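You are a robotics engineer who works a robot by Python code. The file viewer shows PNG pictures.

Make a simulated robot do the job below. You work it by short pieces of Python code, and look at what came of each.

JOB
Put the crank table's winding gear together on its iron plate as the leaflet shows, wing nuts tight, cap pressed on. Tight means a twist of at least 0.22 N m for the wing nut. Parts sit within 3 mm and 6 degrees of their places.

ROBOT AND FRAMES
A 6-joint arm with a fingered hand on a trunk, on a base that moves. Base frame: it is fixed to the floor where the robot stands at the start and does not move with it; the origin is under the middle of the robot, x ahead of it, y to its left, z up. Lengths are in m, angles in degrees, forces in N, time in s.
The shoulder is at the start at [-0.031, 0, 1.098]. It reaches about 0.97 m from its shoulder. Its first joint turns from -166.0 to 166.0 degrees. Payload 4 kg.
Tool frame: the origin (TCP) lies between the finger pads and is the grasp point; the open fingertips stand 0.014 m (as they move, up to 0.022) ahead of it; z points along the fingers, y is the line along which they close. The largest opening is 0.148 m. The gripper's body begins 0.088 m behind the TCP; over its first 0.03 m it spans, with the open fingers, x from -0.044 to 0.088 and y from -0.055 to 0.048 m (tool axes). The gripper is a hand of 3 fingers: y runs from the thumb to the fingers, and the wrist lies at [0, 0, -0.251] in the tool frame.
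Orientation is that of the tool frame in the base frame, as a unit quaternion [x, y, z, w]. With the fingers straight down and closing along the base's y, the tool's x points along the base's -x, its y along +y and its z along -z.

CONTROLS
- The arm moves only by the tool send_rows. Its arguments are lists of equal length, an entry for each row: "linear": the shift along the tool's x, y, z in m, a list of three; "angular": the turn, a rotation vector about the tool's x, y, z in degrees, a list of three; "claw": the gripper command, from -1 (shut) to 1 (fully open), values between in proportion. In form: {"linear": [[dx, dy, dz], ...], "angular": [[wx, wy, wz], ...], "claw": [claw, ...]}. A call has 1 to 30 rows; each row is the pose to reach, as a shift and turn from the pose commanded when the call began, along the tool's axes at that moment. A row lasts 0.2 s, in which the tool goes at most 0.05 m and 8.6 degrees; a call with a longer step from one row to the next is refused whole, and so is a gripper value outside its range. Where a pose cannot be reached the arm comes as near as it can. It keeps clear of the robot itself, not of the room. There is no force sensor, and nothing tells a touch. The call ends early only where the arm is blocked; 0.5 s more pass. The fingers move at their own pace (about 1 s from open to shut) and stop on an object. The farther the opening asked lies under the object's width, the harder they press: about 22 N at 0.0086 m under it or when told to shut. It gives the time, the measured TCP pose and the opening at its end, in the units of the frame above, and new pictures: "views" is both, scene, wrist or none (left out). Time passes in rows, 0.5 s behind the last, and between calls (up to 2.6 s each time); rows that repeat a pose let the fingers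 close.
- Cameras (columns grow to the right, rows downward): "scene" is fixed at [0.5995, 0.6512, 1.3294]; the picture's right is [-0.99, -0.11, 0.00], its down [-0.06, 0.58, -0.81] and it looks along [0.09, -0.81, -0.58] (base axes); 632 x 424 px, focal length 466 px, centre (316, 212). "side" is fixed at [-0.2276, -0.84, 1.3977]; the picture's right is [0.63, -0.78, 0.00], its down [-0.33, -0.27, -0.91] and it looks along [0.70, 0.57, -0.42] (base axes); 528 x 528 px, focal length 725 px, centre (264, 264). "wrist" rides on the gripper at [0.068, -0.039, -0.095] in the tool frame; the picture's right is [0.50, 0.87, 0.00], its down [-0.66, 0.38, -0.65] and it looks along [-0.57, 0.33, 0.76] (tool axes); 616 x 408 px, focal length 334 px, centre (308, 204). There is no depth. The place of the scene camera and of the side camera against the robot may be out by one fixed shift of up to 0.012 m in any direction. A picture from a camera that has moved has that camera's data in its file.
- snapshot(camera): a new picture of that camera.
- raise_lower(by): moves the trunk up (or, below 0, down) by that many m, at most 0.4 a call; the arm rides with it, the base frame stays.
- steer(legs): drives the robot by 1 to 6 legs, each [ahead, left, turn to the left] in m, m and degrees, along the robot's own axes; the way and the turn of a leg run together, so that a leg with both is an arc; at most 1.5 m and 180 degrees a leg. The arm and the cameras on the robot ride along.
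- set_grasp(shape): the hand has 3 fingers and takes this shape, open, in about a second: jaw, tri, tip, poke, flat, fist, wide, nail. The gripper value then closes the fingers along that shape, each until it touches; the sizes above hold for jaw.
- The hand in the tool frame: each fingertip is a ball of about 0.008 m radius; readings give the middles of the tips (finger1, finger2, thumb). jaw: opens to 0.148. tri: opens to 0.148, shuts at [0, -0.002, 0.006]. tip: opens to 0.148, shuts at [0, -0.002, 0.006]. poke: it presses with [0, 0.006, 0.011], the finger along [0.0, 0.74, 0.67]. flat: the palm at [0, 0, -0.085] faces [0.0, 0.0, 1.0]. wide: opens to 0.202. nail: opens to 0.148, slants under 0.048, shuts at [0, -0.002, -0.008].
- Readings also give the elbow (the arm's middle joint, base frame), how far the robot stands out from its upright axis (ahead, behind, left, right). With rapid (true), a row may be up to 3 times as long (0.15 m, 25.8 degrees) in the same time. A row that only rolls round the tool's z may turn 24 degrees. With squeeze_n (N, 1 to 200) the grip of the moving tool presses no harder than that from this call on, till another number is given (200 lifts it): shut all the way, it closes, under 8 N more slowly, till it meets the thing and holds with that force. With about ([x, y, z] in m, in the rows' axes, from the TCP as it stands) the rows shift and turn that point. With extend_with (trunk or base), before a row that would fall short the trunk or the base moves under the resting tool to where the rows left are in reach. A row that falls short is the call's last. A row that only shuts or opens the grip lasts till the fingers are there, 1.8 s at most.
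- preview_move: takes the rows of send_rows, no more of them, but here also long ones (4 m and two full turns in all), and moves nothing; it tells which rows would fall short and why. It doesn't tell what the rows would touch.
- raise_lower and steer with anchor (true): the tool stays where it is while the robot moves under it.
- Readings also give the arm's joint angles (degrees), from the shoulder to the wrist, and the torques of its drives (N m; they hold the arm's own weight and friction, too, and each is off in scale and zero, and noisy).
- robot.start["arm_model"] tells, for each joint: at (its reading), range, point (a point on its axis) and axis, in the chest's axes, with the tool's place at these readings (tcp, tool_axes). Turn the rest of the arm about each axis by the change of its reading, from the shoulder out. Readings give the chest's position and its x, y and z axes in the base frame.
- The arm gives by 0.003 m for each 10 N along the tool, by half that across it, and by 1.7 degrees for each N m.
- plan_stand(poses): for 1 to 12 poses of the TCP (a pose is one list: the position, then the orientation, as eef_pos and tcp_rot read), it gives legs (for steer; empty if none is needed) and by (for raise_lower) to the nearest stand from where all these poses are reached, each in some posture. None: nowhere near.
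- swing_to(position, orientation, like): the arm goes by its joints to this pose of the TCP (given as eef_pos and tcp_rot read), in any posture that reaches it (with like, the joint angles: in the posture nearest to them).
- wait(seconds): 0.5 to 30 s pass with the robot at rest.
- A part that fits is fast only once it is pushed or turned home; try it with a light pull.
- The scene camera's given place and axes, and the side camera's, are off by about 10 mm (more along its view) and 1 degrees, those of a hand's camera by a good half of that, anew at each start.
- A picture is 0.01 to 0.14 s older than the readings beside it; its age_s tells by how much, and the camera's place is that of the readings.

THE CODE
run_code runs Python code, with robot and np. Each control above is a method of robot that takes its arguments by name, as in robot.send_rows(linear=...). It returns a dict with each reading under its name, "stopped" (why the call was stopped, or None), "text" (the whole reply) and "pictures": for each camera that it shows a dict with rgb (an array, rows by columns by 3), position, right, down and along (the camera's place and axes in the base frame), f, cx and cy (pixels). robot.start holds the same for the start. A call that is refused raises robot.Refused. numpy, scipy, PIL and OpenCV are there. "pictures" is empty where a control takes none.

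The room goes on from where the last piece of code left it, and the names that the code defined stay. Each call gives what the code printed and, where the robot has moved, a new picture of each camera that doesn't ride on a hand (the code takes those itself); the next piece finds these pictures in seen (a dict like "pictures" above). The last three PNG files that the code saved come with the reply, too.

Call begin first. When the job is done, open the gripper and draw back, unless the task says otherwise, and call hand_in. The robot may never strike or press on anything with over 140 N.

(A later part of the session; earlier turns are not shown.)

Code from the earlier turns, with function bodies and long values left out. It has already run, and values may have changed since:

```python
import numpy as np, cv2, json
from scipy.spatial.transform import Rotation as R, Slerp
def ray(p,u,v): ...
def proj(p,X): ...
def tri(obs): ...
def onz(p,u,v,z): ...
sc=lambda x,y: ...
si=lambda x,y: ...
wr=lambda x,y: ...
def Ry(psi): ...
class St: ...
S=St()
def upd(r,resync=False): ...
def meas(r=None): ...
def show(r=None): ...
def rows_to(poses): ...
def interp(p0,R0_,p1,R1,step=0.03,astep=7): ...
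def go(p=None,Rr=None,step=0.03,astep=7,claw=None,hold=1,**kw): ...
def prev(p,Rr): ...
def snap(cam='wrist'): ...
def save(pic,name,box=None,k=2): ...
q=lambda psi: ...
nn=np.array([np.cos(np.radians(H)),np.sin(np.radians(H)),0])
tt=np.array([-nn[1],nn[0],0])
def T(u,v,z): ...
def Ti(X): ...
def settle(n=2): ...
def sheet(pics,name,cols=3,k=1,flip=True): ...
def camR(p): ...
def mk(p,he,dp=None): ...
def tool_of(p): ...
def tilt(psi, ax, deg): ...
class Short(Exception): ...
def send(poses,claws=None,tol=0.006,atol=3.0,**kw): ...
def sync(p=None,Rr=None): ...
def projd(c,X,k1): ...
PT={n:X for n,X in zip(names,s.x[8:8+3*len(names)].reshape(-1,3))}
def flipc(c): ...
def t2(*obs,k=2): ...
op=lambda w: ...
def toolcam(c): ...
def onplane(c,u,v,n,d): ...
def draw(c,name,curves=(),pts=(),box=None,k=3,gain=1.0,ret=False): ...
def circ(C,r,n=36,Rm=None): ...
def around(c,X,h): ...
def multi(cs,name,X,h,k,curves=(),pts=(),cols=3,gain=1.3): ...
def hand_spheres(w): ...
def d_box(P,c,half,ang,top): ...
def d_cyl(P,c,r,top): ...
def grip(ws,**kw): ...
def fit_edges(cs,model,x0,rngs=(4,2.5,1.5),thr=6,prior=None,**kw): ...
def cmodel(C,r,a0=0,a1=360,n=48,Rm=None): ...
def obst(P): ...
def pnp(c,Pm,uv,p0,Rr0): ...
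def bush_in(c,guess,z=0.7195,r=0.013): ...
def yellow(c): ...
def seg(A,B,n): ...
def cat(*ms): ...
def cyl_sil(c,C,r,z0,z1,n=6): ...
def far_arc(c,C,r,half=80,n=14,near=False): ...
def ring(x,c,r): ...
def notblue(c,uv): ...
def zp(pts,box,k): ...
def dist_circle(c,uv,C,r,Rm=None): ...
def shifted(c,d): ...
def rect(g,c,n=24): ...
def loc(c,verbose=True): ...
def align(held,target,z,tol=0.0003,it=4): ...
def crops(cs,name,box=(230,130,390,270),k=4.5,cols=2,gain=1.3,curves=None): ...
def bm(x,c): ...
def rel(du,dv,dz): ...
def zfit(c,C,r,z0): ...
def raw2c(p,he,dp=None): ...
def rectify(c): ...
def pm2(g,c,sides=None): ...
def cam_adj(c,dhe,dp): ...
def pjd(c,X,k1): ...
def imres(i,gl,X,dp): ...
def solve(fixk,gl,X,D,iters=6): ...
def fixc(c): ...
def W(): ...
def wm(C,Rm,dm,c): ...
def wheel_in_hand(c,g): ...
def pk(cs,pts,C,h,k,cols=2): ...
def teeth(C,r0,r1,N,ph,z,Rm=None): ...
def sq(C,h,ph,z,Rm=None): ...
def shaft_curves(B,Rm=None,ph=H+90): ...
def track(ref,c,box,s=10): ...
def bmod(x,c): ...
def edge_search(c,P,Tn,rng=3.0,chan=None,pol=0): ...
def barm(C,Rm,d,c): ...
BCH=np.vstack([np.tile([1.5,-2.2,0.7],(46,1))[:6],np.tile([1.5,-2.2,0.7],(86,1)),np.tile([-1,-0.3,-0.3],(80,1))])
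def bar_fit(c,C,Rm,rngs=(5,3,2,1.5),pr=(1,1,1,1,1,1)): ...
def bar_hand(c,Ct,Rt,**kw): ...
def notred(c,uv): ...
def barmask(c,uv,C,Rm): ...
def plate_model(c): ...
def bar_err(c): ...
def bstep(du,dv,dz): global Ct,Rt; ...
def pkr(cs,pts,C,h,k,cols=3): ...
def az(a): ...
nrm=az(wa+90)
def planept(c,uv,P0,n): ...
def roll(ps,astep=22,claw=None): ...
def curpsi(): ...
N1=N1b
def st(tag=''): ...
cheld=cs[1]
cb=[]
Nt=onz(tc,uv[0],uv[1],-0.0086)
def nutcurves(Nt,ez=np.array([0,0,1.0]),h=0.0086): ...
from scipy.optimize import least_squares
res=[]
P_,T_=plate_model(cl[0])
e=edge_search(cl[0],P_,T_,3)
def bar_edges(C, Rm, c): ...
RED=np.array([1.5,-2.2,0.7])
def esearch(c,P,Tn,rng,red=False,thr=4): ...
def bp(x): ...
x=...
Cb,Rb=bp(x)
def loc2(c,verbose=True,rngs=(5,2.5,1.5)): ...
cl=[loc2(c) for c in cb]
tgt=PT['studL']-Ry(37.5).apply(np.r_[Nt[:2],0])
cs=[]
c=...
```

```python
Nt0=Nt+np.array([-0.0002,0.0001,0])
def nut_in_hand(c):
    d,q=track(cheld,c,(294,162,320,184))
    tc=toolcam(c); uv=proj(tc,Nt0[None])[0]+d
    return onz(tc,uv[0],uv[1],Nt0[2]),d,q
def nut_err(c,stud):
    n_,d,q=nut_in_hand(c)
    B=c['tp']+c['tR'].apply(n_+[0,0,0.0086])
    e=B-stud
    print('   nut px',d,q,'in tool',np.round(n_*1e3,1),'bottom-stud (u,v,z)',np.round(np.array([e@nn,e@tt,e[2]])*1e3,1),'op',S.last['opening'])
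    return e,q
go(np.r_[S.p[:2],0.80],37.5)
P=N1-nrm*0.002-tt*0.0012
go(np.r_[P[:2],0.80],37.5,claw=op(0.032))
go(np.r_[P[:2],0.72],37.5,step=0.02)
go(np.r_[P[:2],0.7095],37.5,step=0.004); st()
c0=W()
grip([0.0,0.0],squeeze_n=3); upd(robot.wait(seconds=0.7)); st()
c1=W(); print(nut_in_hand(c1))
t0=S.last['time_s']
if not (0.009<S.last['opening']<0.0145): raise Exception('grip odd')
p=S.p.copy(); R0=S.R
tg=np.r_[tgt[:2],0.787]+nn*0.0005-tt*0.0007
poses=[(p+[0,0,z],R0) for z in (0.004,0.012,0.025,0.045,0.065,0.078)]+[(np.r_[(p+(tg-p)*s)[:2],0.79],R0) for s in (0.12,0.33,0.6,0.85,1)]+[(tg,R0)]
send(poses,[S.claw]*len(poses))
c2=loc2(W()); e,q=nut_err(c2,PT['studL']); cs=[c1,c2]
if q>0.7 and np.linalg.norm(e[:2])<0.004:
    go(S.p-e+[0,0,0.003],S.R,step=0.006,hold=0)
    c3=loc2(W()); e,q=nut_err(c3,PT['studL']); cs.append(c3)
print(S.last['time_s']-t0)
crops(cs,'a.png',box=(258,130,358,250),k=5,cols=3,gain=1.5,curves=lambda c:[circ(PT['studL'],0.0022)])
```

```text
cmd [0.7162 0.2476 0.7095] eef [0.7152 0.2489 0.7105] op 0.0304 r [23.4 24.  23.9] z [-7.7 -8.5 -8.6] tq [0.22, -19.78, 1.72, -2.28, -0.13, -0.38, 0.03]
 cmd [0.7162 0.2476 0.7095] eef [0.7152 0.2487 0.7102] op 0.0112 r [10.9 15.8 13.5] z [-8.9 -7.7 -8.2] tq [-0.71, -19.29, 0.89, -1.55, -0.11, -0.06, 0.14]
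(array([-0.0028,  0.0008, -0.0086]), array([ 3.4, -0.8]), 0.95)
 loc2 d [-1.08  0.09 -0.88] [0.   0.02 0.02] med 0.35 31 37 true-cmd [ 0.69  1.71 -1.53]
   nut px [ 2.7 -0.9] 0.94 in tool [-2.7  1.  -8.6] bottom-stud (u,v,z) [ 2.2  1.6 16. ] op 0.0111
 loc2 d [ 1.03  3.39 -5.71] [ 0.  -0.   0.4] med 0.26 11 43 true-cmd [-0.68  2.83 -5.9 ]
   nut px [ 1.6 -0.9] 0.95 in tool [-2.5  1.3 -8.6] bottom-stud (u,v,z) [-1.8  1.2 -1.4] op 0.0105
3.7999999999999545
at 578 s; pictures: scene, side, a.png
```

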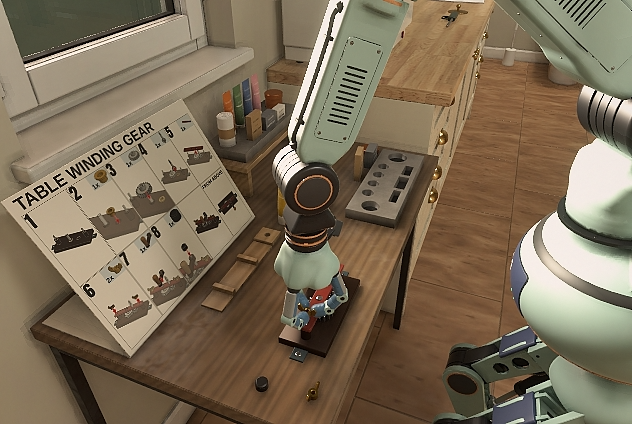

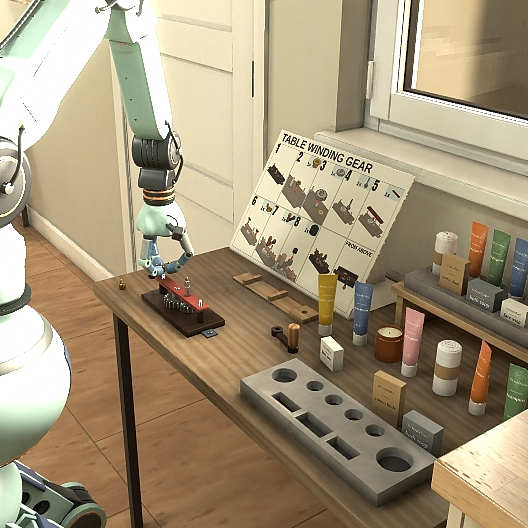

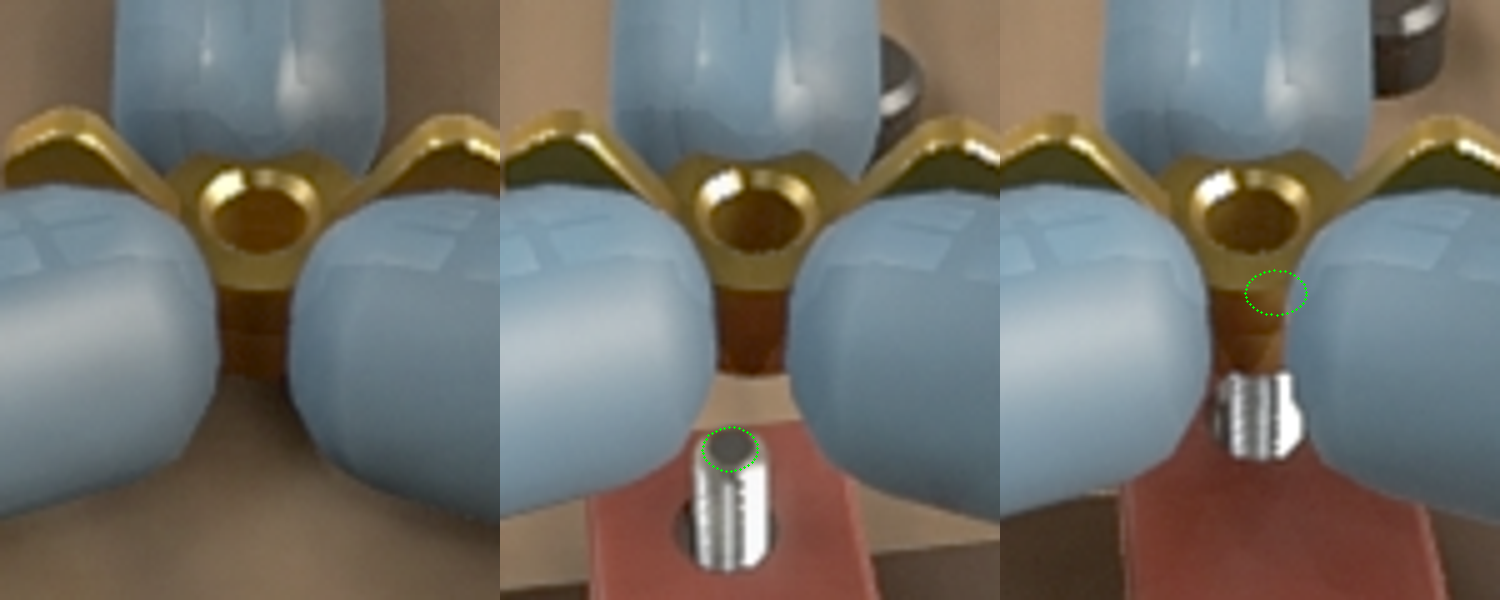

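```python
foot=PT['studL']-az(83)*0.003; foot[2]=0.7575
craw=dict(c3)
c3r=shifted(c3,np.zeros(6))
print([k for k in c3])
print('c2 foot pred',(proj(c2,foot[None])[0]-[258,130])*5,' seen (233,572)')
print('c3 foot pred',(proj(c3,foot[None])[0]-[258,130])*5,' seen (262,461)')
print(Ti(c2['tp']),Ti(c3['tp']),Ti(S.p),Ti(np.array(S.last['eef_pos'])))
tc=toolcam(c3)
for zt in (0.7575-0.7715,0.7575-0.7725,0.7575-0.7735):
    uv=zp([(262,461-6)],(258,130,358,250),5)[0]
    X=onz(tc,uv[0],uv[1],-zt); 
    n_,_,_=nut_in_hand(c3)
    e=S.R.apply(n_-X)-az(83)*0.003
    print(zt,np.round(np.array([e@nn,e@tt])*1e3,2))
save(c3,'a.png',None,2)
```

```text
['position', 'right', 'down', 'along', 'f', 'cx', 'cy', 'age_s', 'rgb', 'tp', 'tq', 'tips', 'cam', 'id', 'tR', 'cp', 'cR', 'position0']
c2 foot pred [228.9154 562.54  ]  seen (233,572)
c3 foot pred [272.2337 426.36  ]  seen (262,461)
[0.6195 0.3109 0.7855] [0.6159 0.3104 0.7681] [0.6166 0.3076 0.774 ] [0.615  0.3069 0.7728]
-0.014000000000000012 [-0.87  1.01]
-0.015000000000000013 [-0.97  0.24]
-0.016000000000000014 [-1.07 -0.53]
at 578 s; pictures: a.png
```

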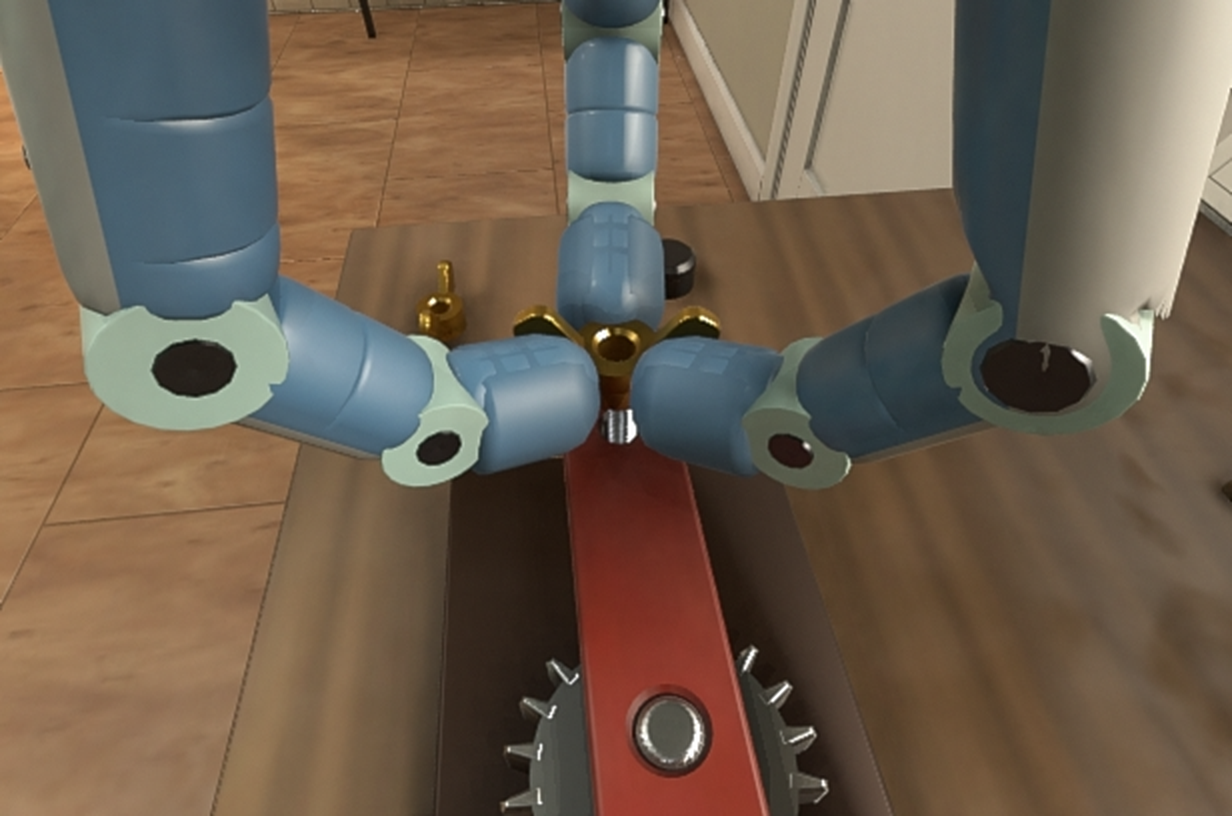

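```python
def solve_t(c,P,uv,prior=0.004):
    f=lambda d:np.r_[(proj(shifted(c,np.r_[d,0,0,0]),P)-uv).ravel(),d/prior]
    s=least_squares(f,np.zeros(3),x_scale=0.001); return shifted(c,np.r_[s.x,0,0,0]),s.fun
print('post pred in c2',proj(c2,PT['post'][None])[0], 'c3',proj(c3,PT['post'][None])[0])
multi([c2,c3],'a.png',PT['post'],36,9,curves=[circ(PT['post'],0.0036),circ(PT['post']-[0,0,0.001],0.005)],cols=2)
foot2=foot-[0,0,0.0008]
print((proj(c2,foot2[None])[0]-[258,130])*5)
cc,rs=solve_t(c3,np.array([foot2,PT['post']]),np.array([zp([(262,461)],(258,130,358,250),5)[0],zp([(670,731)],(0,0,616,408),2)[0]]),prior=0.02)
print(Ti(cc['tp']),rs); nut_err(cc,PT['studL'])
```

```text
post pred in c2 [324.1548 387.254 ] c3 [337.4959 369.5621]
[229.021  567.8541]
[0.6161 0.3075 0.7751] [ 1.1264 -0.1981 -0.8295  0.1442 -0.0322 -0.1438  0.3481]
   nut px [ 1.6 -0.9] 0.95 in tool [-2.5  1.3 -8.6] bottom-stud (u,v,z) [-1.6 -1.8  5.6] op 0.0105
at 578 s; pictures: a.png
```

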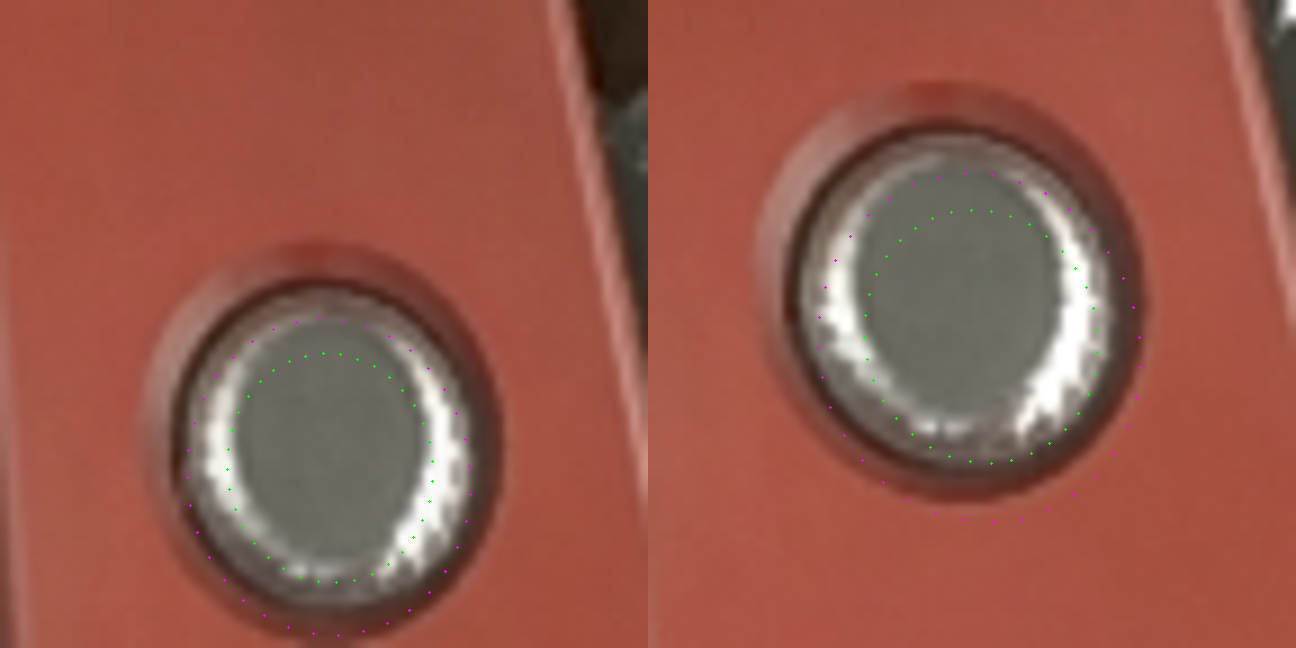

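```python
uvp2=zp([(323,441)],around(c2,PT['post'],36),9)[0]; uvp3=zp([(957-648,293)],around(c3,PT['post'],36),9)[0]
post2=onz(c2,uvp2[0],uvp2[1],0.757); print(Ti(post2),uvp2,uvp3)
uvf2=zp([(233,572)],(258,130,358,250),5)[0]; uvf3=zp([(262,461)],(258,130,358,250),5)[0]
foot2=onz(c2,uvf2[0],uvf2[1],0.7567); print(Ti(foot2))
for pr in (0.02,0.002):
    cc,rs=solve_t(shifted(c3,np.r_[0,0,0.0055,0,0,np.radians(-0.38)]),np.array([foot2,post2]),np.array([uvf3,uvp3]),prior=pr)
    print(Ti(cc['tp']),rs); nut_err(cc,PT['studL'])
```

```text
[0.6183 0.2551 0.757 ] [323.4444 384.5556] [334.8889 365.1111]
[0.6179 0.3089 0.7567]
[0.6164 0.3088 0.7732] [ 1.0226 -0.1645 -0.7535  0.1224 -0.0233 -0.0787 -0.0226]
   nut px [ 1.6 -0.9] 0.95 in tool [-2.5  1.3 -8.6] bottom-stud (u,v,z) [-1.2 -0.5  3.7] op 0.0105
[0.6164 0.3088 0.7732] [ 1.0226 -0.1457 -0.7419  0.2197 -0.2261 -0.7703 -0.2431]
   nut px [ 1.6 -0.9] 0.95 in tool [-2.5  1.3 -8.6] bottom-stud (u,v,z) [-1.2 -0.5  3.6] op 0.0105
at 578 s; pictures: none, as the robot has not moved
```

```python
cs=[]
go(S.p+nn*0.0011+tt*0.0003-[0,0,0.002],S.R,step=0.003,hold=0); c=W(); cs.append(c); print(nut_in_hand(c)); st()
go(S.p-[0,0,0.004],S.R,step=0.002,hold=0); c=W(); cs.append(c); h=nut_in_hand(c); print(h); st()
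if h[1][1]>-2.2:
    go(S.p-[0,0,0.002],S.R,step=0.002,hold=0); c=W(); cs.append(c); h=nut_in_hand(c); print(h); st()
crops(cs,'a.png',box=(258,130,358,250),k=5,cols=3,gain=1.5)
```

```text
(array([-0.0025,  0.0013, -0.0086]), array([ 1.6, -0.9]), 0.95)
 cmd [0.6177 0.3079 0.772 ] eef [0.6169 0.3073 0.7717] op 0.0105 r [11.5 15.5 13.5] z [-7.7 -7.4 -8.2] tq [-1.66, -17.87, 1.2, -1.91, -0.23, -0.15, 0.2]
(array([-0.0031,  0.0018, -0.0086]), array([ 1.2, -2.5]), 0.93)
 cmd [0.6177 0.3079 0.768 ] eef [0.6176 0.3082 0.7681] op 0.0105 r [11.5 15.1 13.5] z [-7.7 -9.4 -8.2] tq [-1.54, -17.75, 2.06, -1.59, -0.21, -0.07, 0.04]
at 579 s; pictures: scene, side, a.png
```

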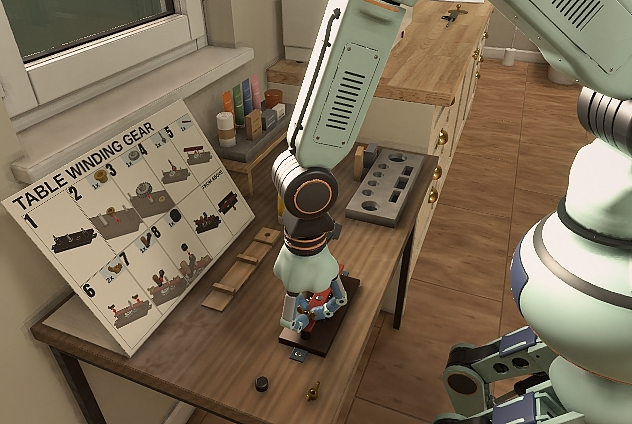

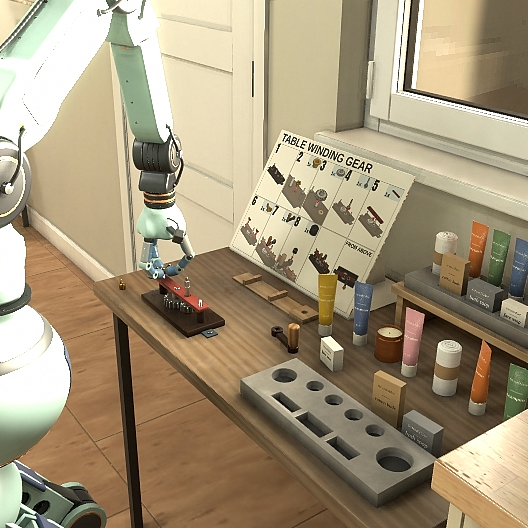

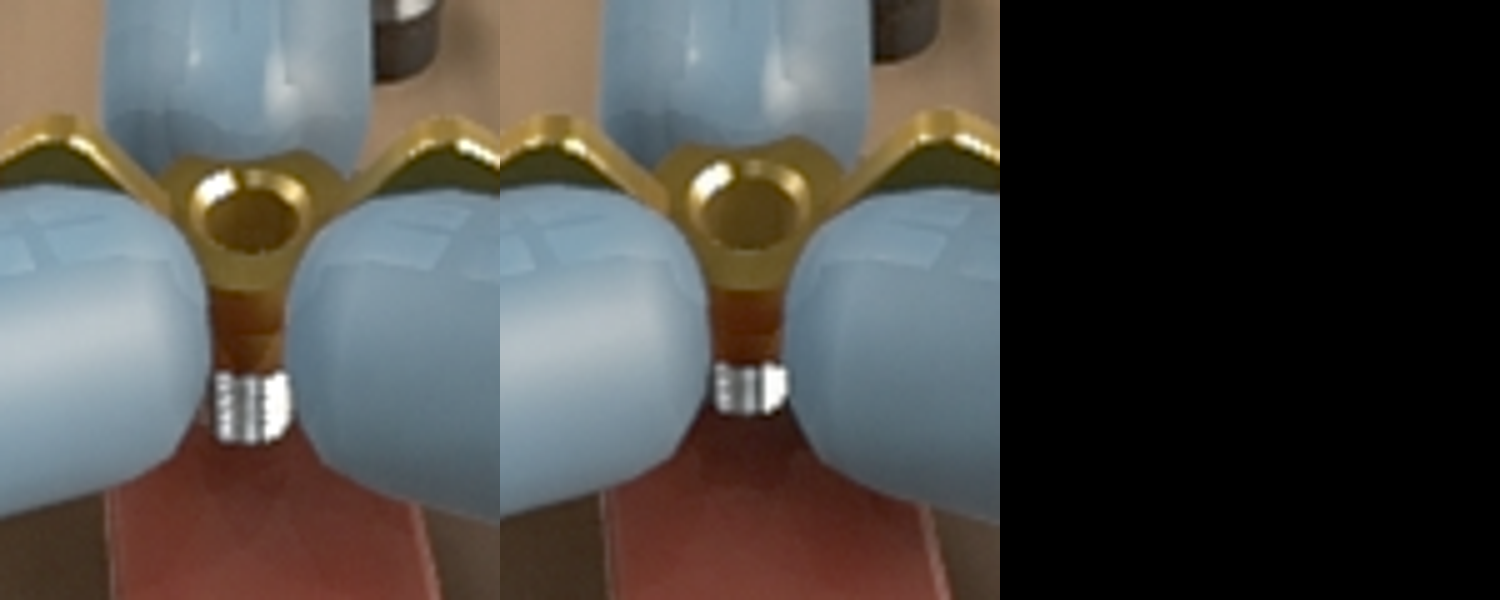

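```python
import cv2
def post_px(c,ref=c3,uvr=uvp3):
    g=proj(c,post2[None])[0]
    # ring fit: dark gap round the post, by radial search
    im=cv2.GaussianBlur(c['rgb'].astype(np.float32),(0,0),0.6); red=im[...,0]-im[...,2]
    pts=[]
    from scipy.ndimage import map_coordinates
    for it in range(3):
        pts=[]
        for a in np.radians(np.arange(0,360,10)):
            rr=np.arange(10,28,0.25); xs=g[0]+rr*np.cos(a); ys=g[1]+rr*np.sin(a)
            v=map_coordinates(im.sum(2),[ys,xs],order=1); j=np.argmin(v); pts.append((xs[j],ys[j]))
        el=cv2.fitEllipse(np.array(pts,np.float32)); g=np.array(el[0])
    return g,el[1]
for c in (c2,c3,cs[0],cs[1]): print(post_px(c))
g=post_px(c2)[0]; post3=onz(c2,g[0],g[1],0.7565)
for c,f_ in ((shifted(c3,np.r_[0,0,0.0055,0,0,np.radians(-0.38)]),(262,461)),(cs[0],(253,443)),(cs[1],(251,414))):
    cc,rs=solve_t(c,np.array([foot2,post3]),np.array([zp([f_],(258,130,358,250),5)[0],post_px(c)[0]]),prior=0.002)
    print(Ti(c['tp']),Ti(cc['tp']),np.round(rs,2)); nut_err(cc,PT['studL'])
cc1=cc
crops(cs,'a.png',box=(238,140,378,230),k=5.3,cols=2,gain=1.5)
```

```text
(array([324.4756, 388.1756]), (35.30959701538086, 43.45487976074219))
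(array([335.4348, 366.1835]), (36.83732986450195, 39.524288177490234))
(array([332.6781, 365.0041]), (37.476844787597656, 40.48089599609375))
(array([333.0836, 361.8713]), (38.78764724731445, 42.039161682128906))
[0.6164 0.3104 0.7736] [0.6163 0.3078 0.7742] [ 0.91 -0.46 -0.66  0.45 -0.39 -1.23  0.29]
   nut px [ 1.6 -0.9] 0.95 in tool [-2.5  1.3 -8.6] bottom-stud (u,v,z) [-1.3 -1.5  4.7] op 0.0105
[0.6176 0.3073 0.7717] [0.6173 0.3079 0.7719] [ 0.45 -0.08 -0.36  0.02 -0.09  0.35  0.09]
   nut px [ 1.6 -0.9] 0.95 in tool [-2.5  1.3 -8.6] bottom-stud (u,v,z) [-0.4 -1.4  2.4] op 0.0105
[0.6169 0.3086 0.7685] [0.6174 0.3081 0.7681] [ 0.51 -0.   -0.33  0.05  0.19 -0.31 -0.21]
   nut px [ 1.2 -2.5] 0.93 in tool [-3.1  1.8 -8.6] bottom-stud (u,v,z) [-0.3 -0.4 -1.5] op 0.0105
at 579 s; pictures: a.png
```

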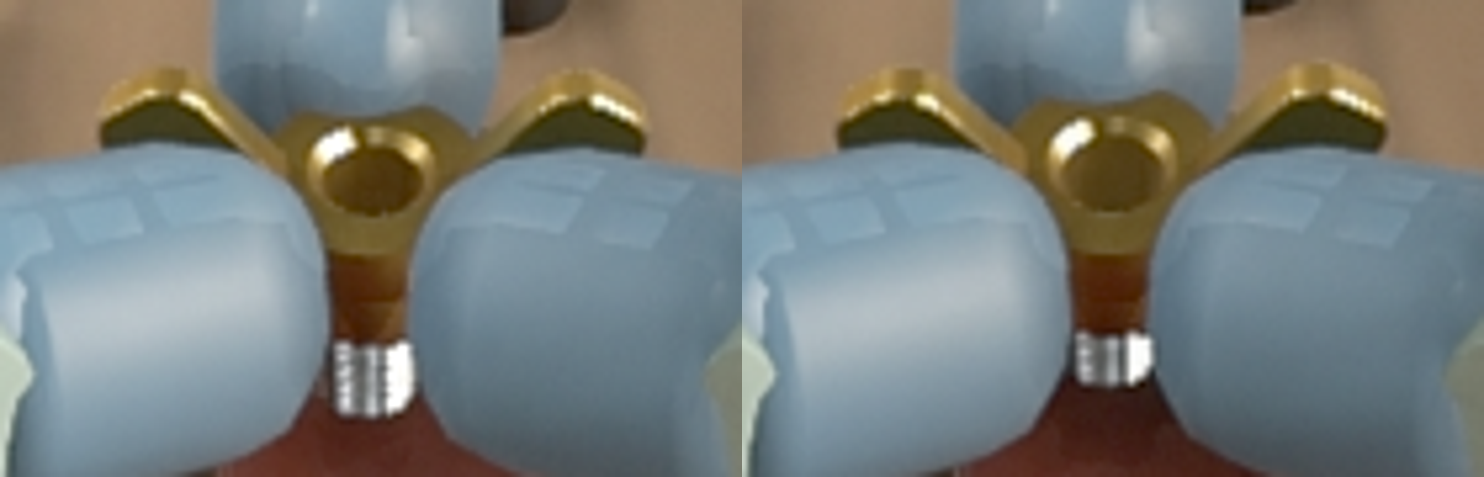

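```python
def locp(c,f_=None):
    P=[post3];uv=[post_px(c)[0]]
    if f_ is not None: P.append(foot2); uv.append(zp([f_],(258,130,358,250),5)[0])
    return solve_t(c,np.array(P),np.array(uv),prior=0.001)[0]
cs=[cs[-1]]
go(S.p+nn*0.0003+tt*0.0014,S.R,step=0.003,hold=0); c=W(); cs.append(c); print(nut_in_hand(c),Ti(locp(c)['tp'])); st()
go(S.p-[0,0,0.0015],S.R,step=0.002,hold=0); c=W(); cs.append(c); print(nut_in_hand(c),Ti(locp(c)['tp'])); st()
crops(cs,'a.png',box=(258,130,358,250),k=5,cols=3,gain=1.5)
```

```text
(array([-0.0025,  0.0015, -0.0086]), array([ 1.2, -1. ]), 0.97) [0.6177 0.3095 0.767 ]
 cmd [0.618  0.3093 0.768 ] eef [0.6169 0.3087 0.7683] op 0.0106 r [11.5 14.6 13.5] z [-7.7 -7.8 -8.2] tq [-1.68, -17.07, 1.65, -2.19, -0.34, -0.16, 0.17]
(array([-0.0025,  0.0014, -0.0086]), array([ 1.3, -0.9]), 0.96) [0.6172 0.3105 0.766 ]
 cmd [0.618  0.3093 0.7665] eef [0.6166 0.3098 0.7654] op 0.0106 r [11.5 14.6 13.5] z [-7.7 -7.8 -8.2] tq [-1.7, -18.16, 1.87, -2.08, -0.21, -0.19, 0.16]
at 580 s; pictures: scene, side, a.png
```

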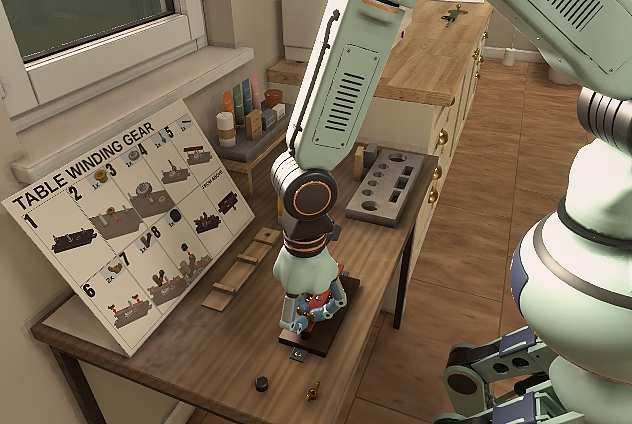

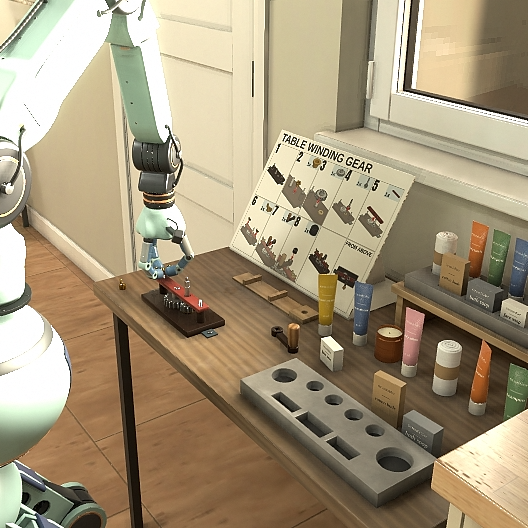

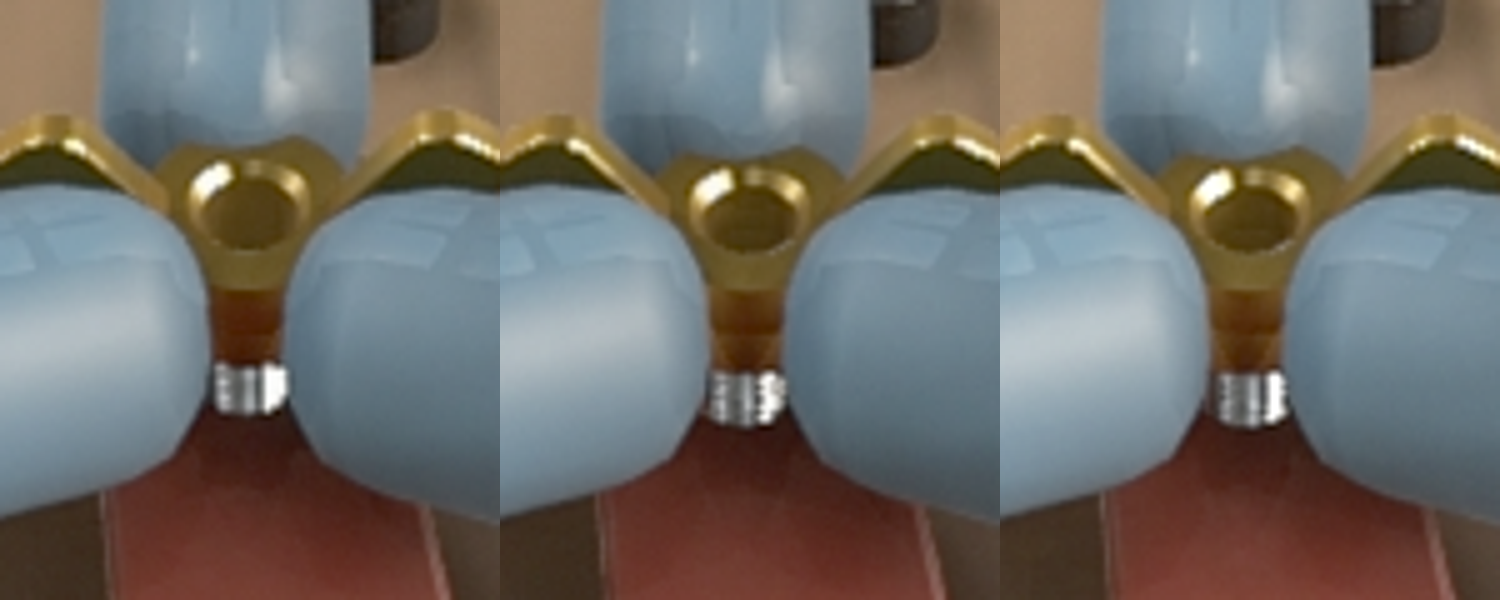

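```python
cs=[cs[-1]]
for i in range(2):
    go(S.p-[0,0,0.0012],S.R,step=0.002,hold=1); c=W(); cs.append(c); print(nut_in_hand(c),Ti(c['tp']),Ti(locp(c)['tp']),post_px(c)[0]); st()
crops(cs,'a.png',box=(258,130,358,250),k=5,cols=3,gain=1.5)
```

```text
(array([-0.0025,  0.0014, -0.0086]), array([ 1.3, -0.9]), 0.97) [0.6181 0.3101 0.7646] [0.6177 0.3099 0.7646] [333.3545 365.1969]
 cmd [0.618  0.3093 0.7653] eef [0.6179 0.3089 0.765 ] op 0.0106 r [11.5 14.6 13.5] z [-7.7 -7.8 -8.2] tq [-1.32, -17.43, 1.09, -2.5, -0.23, -0.31, 0.2]
(array([-0.0025,  0.0014, -0.0086]), array([ 1.3, -1. ]), 0.96) [0.6178 0.3098 0.7637] [0.6176 0.3099 0.7637] [334.0182 364.6959]
 cmd [0.618  0.3093 0.7641] eef [0.6172 0.3091 0.7634] op 0.0106 r [11.5 14.6 13.5] z [-7.7 -7.8 -8.2] tq [-1.16, -17.97, 1.96, -1.95, -0.14, -0.07, 0.26]
at 581 s; pictures: scene, side, a.png
```

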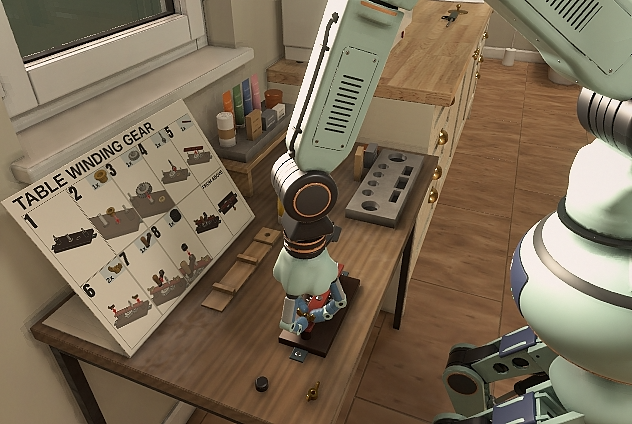

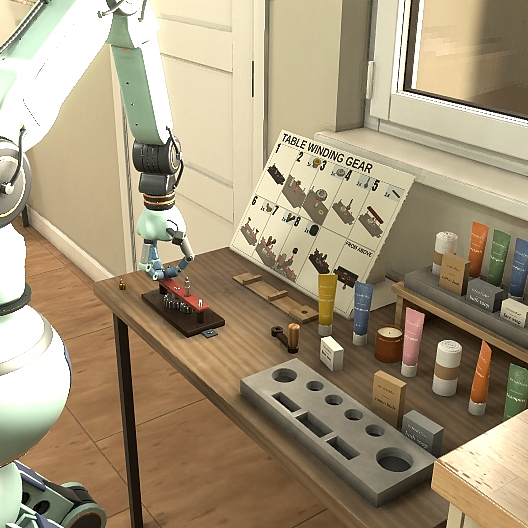

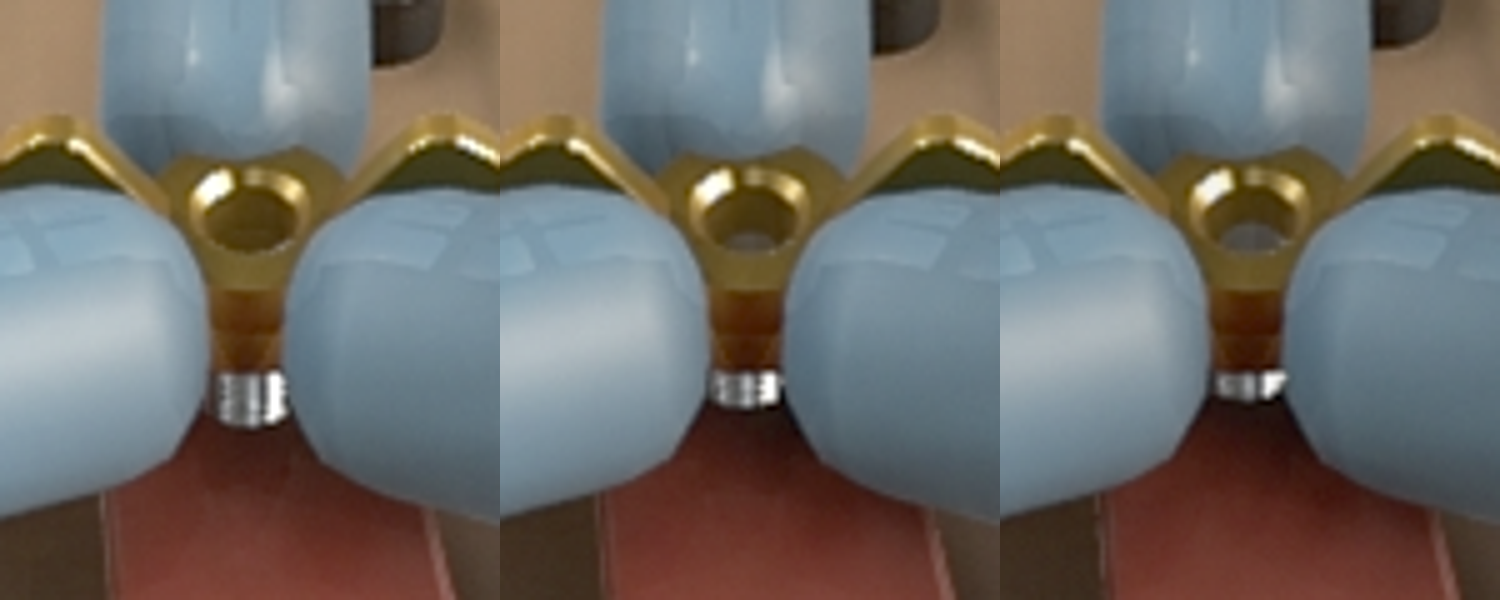

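```python
cs=[]
for i in range(3):
    go(S.p-[0,0,0.0013],S.R,step=0.002,hold=1); c=W(); cs.append(c); h=nut_in_hand(c); print(h,Ti(c['tp']),post_px(c)[0]); st()
    if h[1][1]<-2.5: break
crops(cs,'a.png',box=(258,130,358,250),k=5,cols=3,gain=1.5)
```

```text
(array([-0.0025,  0.0014, -0.0086]), array([ 1.3, -1. ]), 0.95) [0.6181 0.3097 0.7624] [333.8292 363.8729]
 cmd [0.618  0.3093 0.7628] eef [0.6168 0.3103 0.7622] op 0.0106 r [11.5 14.6 13.5] z [-7.7 -7.8 -8.2] tq [-1.0, -17.33, 2.0, -1.53, -0.05, -0.12, 0.15]
(array([-0.0024,  0.0014, -0.0086]), array([ 1.2, -0.8]), 0.88) [0.6177 0.3097 0.7621] [334.1075 362.0726]
 cmd [0.618  0.3093 0.7615] eef [0.6178 0.31   0.7616] op 0.0105 r [11.5 14.6 13.5] z [-7.7 -7.8 -8.2] tq [-1.19, -18.32, 1.87, -2.22, -0.21, -0.24, 0.15]
(array([-0.0031,  0.0023, -0.0086]), array([ 0.1, -2.9]), 0.9) [0.618  0.3101 0.7607] [332.9953 361.4745]
 cmd [0.618  0.3093 0.7602] eef [0.6171 0.3085 0.7596] op 0.0109 r [11.5 14.8 11.7] z [-7.7 -9.2 -9.7] tq [-0.89, -17.95, 1.8, -2.34, -0.24, -0.56, 0.24]
at 583 s; pictures: scene, side, a.png
```

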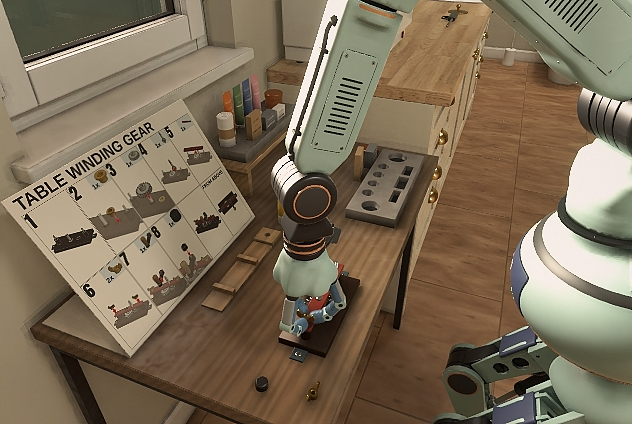

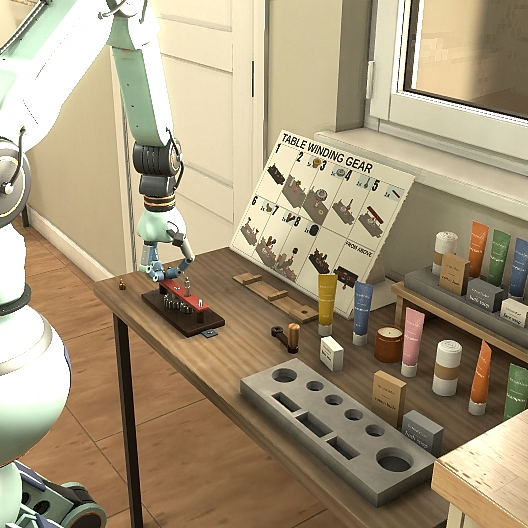

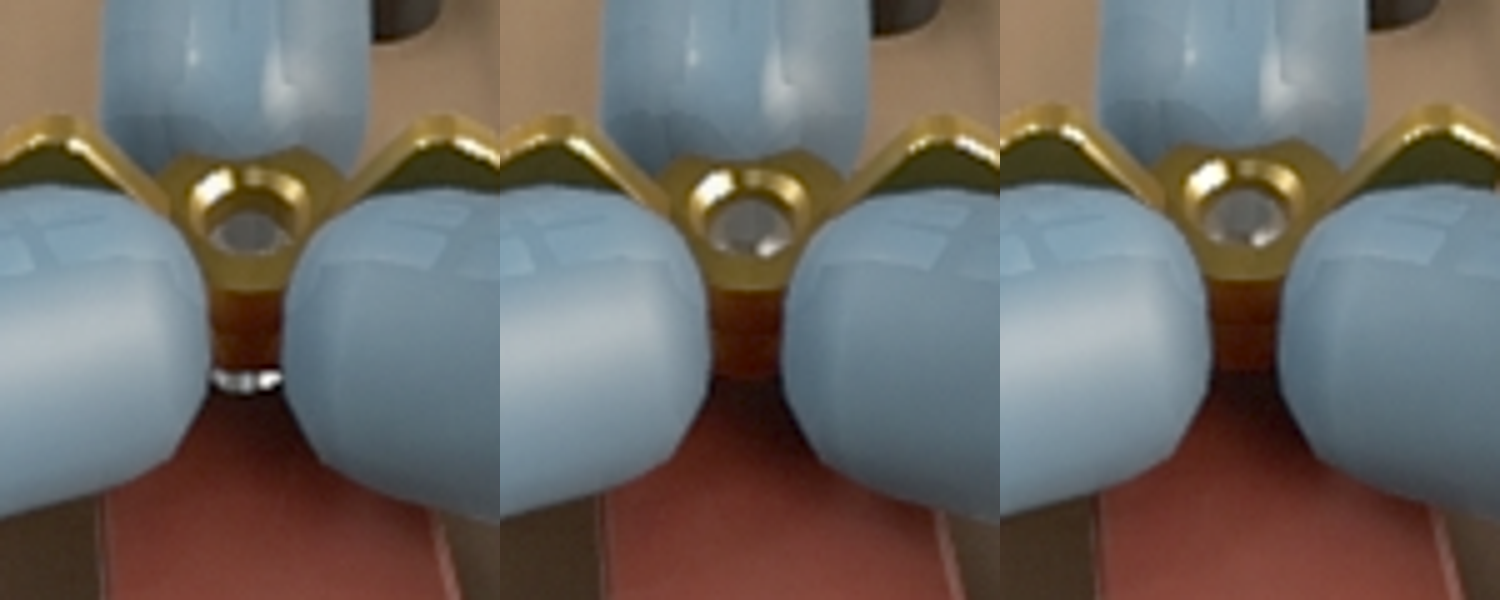

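```python
def arc(ax,off,ps0,ps1,z0,z1,astep=7.5,claw=None,tol=0.006,atol=6,**kw):
    n=max(1,int(np.ceil(abs(ps1-ps0)/astep))); poses=[]
    for i in range(1,n+1):
        ps=ps0+(ps1-ps0)*i/n; Rr=Ry(ps)
        poses.append((np.r_[(ax-Rr.apply(np.r_[off[:2],0]))[:2],z0+(z1-z0)*i/n],Rr))
    poses.append(poses[-1])
    cl=S.claw if claw is None else claw
    for i in range(0,len(poses),20):
        ch=poses[i:i+20]; r=send(ch,[cl]*len(ch),tol=tol,atol=atol,**kw)
    return r
off=np.array([-0.0024,0.0015])
AX=S.p+S.R.apply(np.r_[off,0]); print(Ti(AX))
cs=[];ps=37.5
for i in range(3):
    arc(AX,off,ps,ps-45,S.p[2],S.p[2]-0.0002); ps-=45
    c=W(); cs.append(c); print(ps,Ti(c['tp'])); st()
crops(cs,'a.png',box=(248,120,368,250),k=4.1,cols=3,gain=1.5)
```

```text
[0.6182 0.3121 0.7602]
Traceback (most recent call last):
  File "code121", line 15, in <module>
    arc(AX,off,ps,ps-45,S.p[2],S.p[2]-0.0002); ps-=45
    ~~~^^^^^^^^^^^^^^^^^^^^^^^^^^^^^^^^^^^^^^
  File "code121", line 9, in arc
    ch=poses[i:i+20]; r=send(ch,[cl]*len(ch),tol=tol,atol=atol,**kw)
                        ~~~~^^^^^^^^^^^^^^^^^^^^^^^^^^^^^^^^^^^^^^^^
  File "code14", line 12, in send
    r=robot.send_rows(linear=lin,angular=ang,claw=[float(c) for c in cl],**kw)
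Refused: row 1 steps farther than a row can; nothing moved
at 583 s; pictures: scene, side
```

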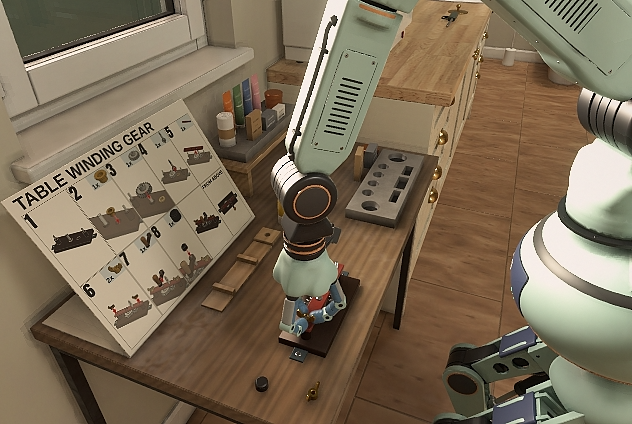

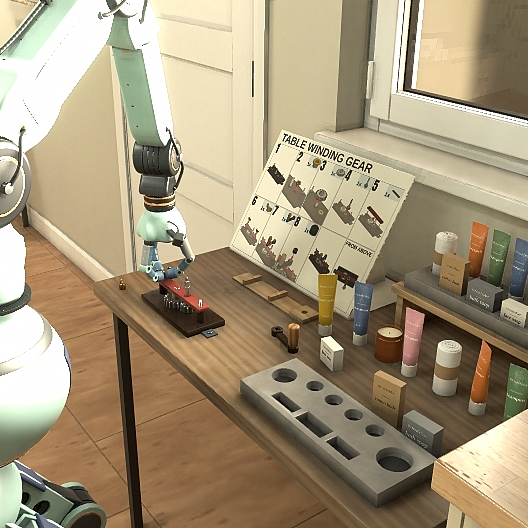

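```python
print(S.p,S.R.as_quat(),Ry(37.5).as_quat(),np.degrees((S.R.inv()*Ry(30)).as_rotvec()),ps)
Rr=Ry(30); print(np.r_[(AX-Rr.apply(np.r_[off[:2],0]))[:2],0.76]-S.p)
import dis; dis.dis(send)
```

```text
LOAD_GLOBAL             17 (rows_to + NULL)
                LOAD_FAST                8 (ch)
                CALL                     1
                UNPACK_SEQUENCE          2
                STORE_FAST_STORE_FAST  171 (lin, ang)

  12            LOAD_GLOBAL             18 (robot)
                LOAD_ATTR               20 (send_rows)
                PUSH_NULL
                LOAD_CONST              12 (())
                LOAD_FAST_LOAD_FAST    171 (lin, ang)
                LOAD_FAST                9 (cl)
                GET_ITER
                LOAD_FAST_AND_CLEAR     12 (c)
                SWAP                     2
        L5:     BUILD_LIST               0
                SWAP                     2
                GET_ITER
        L6:     FOR_ITER                14 (to L7)
                STORE_FAST              12 (c)
                LOAD_GLOBAL             23 (float + NULL)
                LOAD_FAST               12 (c)
                CALL                     1
                LIST_APPEND              2
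                JUMP_BACKWARD           16 (to L6)
        L7:     END_FOR
                POP_TOP
        L8:     SWAP                     2
                STORE_FAST              12 (c)
                LOAD_CONST               5 (('linear', 'angular', 'claw'))
                BUILD_CONST_KEY_MAP      3
                LOAD_FAST                4 (kw)
                DICT_MERGE               1
                CALL_FUNCTION_EX         1
                STORE_FAST               5 (r)

  13            LOAD_GLOBAL             12 (np)
                LOAD_ATTR               25 (array + NULL|self)
                LOAD_FAST                8 (ch)
                LOAD_CONST               6 (-1)
                BINARY_SUBSCR
                LOAD_CONST               1 (0)
                BINARY_SUBSCR
                LOAD_GLOBAL             22 (float)
                CALL                     2
                LOAD_GLOBAL              0 (S)
                STORE_ATTR              13 (p)
                LOAD_FAST                8 (ch)
                LOAD_CONST               6 (-1)
                BINARY_SUBSCR
                LOAD_CONST               2 (1)
                BINARY_SUBSCR
                LOAD_GLOBAL              0 (S)
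                STORE_ATTR               3 (R)
                LOAD_FAST                9 (cl)
                LOAD_CONST               6 (-1)
                BINARY_SUBSCR
                LOAD_GLOBAL              0 (S)
                STORE_ATTR               1 (claw)

  14            LOAD_FAST                5 (r)
                LOAD_GLOBAL              0 (S)
                STORE_ATTR              14 (last)

  15            LOAD_GLOBAL             31 (meas + NULL)
                LOAD_FAST                5 (r)
                CALL                     1
                UNPACK_SEQUENCE          2
                STORE_FAST_STORE_FAST  222 (p, Rm)

  16            LOAD_GLOBAL             33 (set + NULL)
                LOAD_FAST                5 (r)
                LOAD_ATTR               35 (keys + NULL|self)
                CALL                     0
                CALL                     1
                LOAD_GLOBAL             33 (set + NULL)
                LOAD_GLOBAL             18 (robot)
                LOAD_ATTR               36 (start)
                LOAD_ATTR               35 (keys + NULL|self)
                CALL                     0
                CALL                     1
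                BINARY_OP               10 (-)
                STORE_FAST              15 (extra)

  17            LOAD_FAST               15 (extra)
                TO_BOOL
                POP_JUMP_IF_FALSE       33 (to L13)
                LOAD_GLOBAL             39 (print + NULL)
                LOAD_CONST               7 ('EXTRA')
                LOAD_FAST               15 (extra)
                GET_ITER
                LOAD_FAST_AND_CLEAR     16 (k)
                SWAP                     2
        L9:     BUILD_MAP                0
                SWAP                     2
                GET_ITER
       L10:     FOR_ITER                 9 (to L11)
                STORE_FAST              16 (k)
                LOAD_FAST               16 (k)
                LOAD_FAST                5 (r)
                LOAD_FAST               16 (k)
                BINARY_SUBSCR
                MAP_ADD                  2
                JUMP_BACKWARD           11 (to L10)
       L11:     END_FOR
                POP_TOP
       L12:     SWAP                     2
                STORE_FAST              16 (k)
                CALL                     2
                POP_TOP

  18   L13:     LOAD_FAST                5 (r)
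                LOAD_CONST               8 ('stopped')
                BINARY_SUBSCR
                TO_BOOL
                POP_JUMP_IF_TRUE       122 (to L14)
                LOAD_GLOBAL             12 (np)
                LOAD_ATTR               40 (linalg)
                LOAD_ATTR               43 (norm + NULL|self)
                LOAD_FAST               13 (p)
                LOAD_GLOBAL              0 (S)
                LOAD_ATTR               26 (p)
                BINARY_OP               10 (-)
                CALL                     1
                LOAD_FAST                2 (tol)
                COMPARE_OP             148 (bool(>))
                POP_JUMP_IF_TRUE        70 (to L14)
                LOAD_GLOBAL             12 (np)
                LOAD_ATTR               45 (degrees + NULL|self)
                LOAD_FAST               14 (Rm)
                LOAD_GLOBAL              0 (S)
                LOAD_ATTR                6 (R)
                LOAD_ATTR                9 (inv + NULL|self)
                CALL                     0
                BINARY_OP                5 (*)
                LOAD_ATTR               11 (magnitude + NULL|self)
                CALL                     0
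                CALL                     1
                LOAD_FAST                3 (atol)
                COMPARE_OP             148 (bool(>))
                POP_JUMP_IF_FALSE       52 (to L15)

  19   L14:     LOAD_GLOBAL             39 (print + NULL)
                LOAD_CONST               9 ('SHORT')
                LOAD_GLOBAL              0 (S)
                LOAD_ATTR               26 (p)
                LOAD_FAST                5 (r)
                LOAD_CONST              10 ('text')
                BINARY_SUBSCR
                CALL                     3
                POP_TOP
                LOAD_GLOBAL             47 (upd + NULL)
                LOAD_FAST                5 (r)
                LOAD_CONST              11 (True)
                CALL                     2
                POP_TOP
                LOAD_GLOBAL             49 (Short + NULL)
                CALL                     0
                RAISE_VARARGS            1

  20   L15:     LOAD_FAST_LOAD_FAST    103 (i, n)
                BINARY_OP               13 (+=)
                STORE_FAST               6 (i)

   7            LOAD_FAST                6 (i)
                LOAD_GLOBAL              5 (len + NULL)
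                LOAD_FAST                0 (poses)
                CALL                     1
                COMPARE_OP              18 (bool(<))
                POP_JUMP_IF_FALSE        3 (to L16)
                EXTENDED_ARG             2
                JUMP_BACKWARD          693 (to L2)

  21   L16:     LOAD_FAST                5 (r)
                RETURN_VALUE

  --   L17:     SWAP                     2
                POP_TOP

  12            SWAP                     2
                STORE_FAST              12 (c)
                RERAISE                  0

  --   L18:     SWAP                     2
                POP_TOP

  17            SWAP                     2
                STORE_FAST              16 (k)
                RERAISE                  0
ExceptionTable:
  L5 to L8 -> L17 [7]
  L9 to L12 -> L18 [5]
at 583 s; pictures: none, as the robot has not moved
```

```python
print(S.p,S.R.as_quat(),Ry(37.5).as_quat(),np.degrees((S.R.inv()*Ry(30)).as_rotvec()),ps)
Rr=Ry(30); pp=np.r_[(AX-Rr.apply(np.r_[off[:2],0]))[:2],0.76]; print(pp-S.p)
print(rows_to([(pp,Rr)]))
print(S.last['text'])
```

```text
[0.6782 0.1329 0.7602] [-0.3214  0.9469  0.      0.    ] [-0.6088  0.7934  0.      0.    ] [  0.   0. -30.] 37.5
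[ 0.0015 -0.0001 -0.0002]
([[-0.0010715390309173308, -0.0009990381056766444, 0.00024219543841663693]], [[0.0, 0.0, -30.000000000000004]])
time_s: 582.7
eef_pos: [0.6771, 0.1324, 0.7596]
tcp_rot: [-0.324, 0.946, 0.0, -0.003]
opening: 0.0109
shape: nail
fingertips: [[0.0097, 0.0062, -0.0077], [-0.0124, 0.008, -0.0092], [0.0004, -0.0117, -0.0097]]
joint angles: [-28.8, 39.2, 0.0, 114.4, -13.0, 19.4, -102.5]
joint torques: [-0.89, -17.95, 1.8, -2.34, -0.24, -0.56, 0.24]
elbow: [0.5408, 0.0773, 1.3261]
joints allow a turn about the tool's z of: [270.0, -70.0]
trunk travel left (down, up): [-0.25, 0.067]
robot x, y, heading: [0.2787, 0.0187, -15.4]
stands out: [0.417, 0.293, 0.357, 0.26]
chest position: [0.2175, 0.0342, 1.103]
chest axes: [[0.9523, -0.2637, -0.1538], [0.2669, 0.9637, 0.0002], [0.1482, -0.0412, 0.9881]]
at 583 s; pictures: none, as the robot has not moved
```

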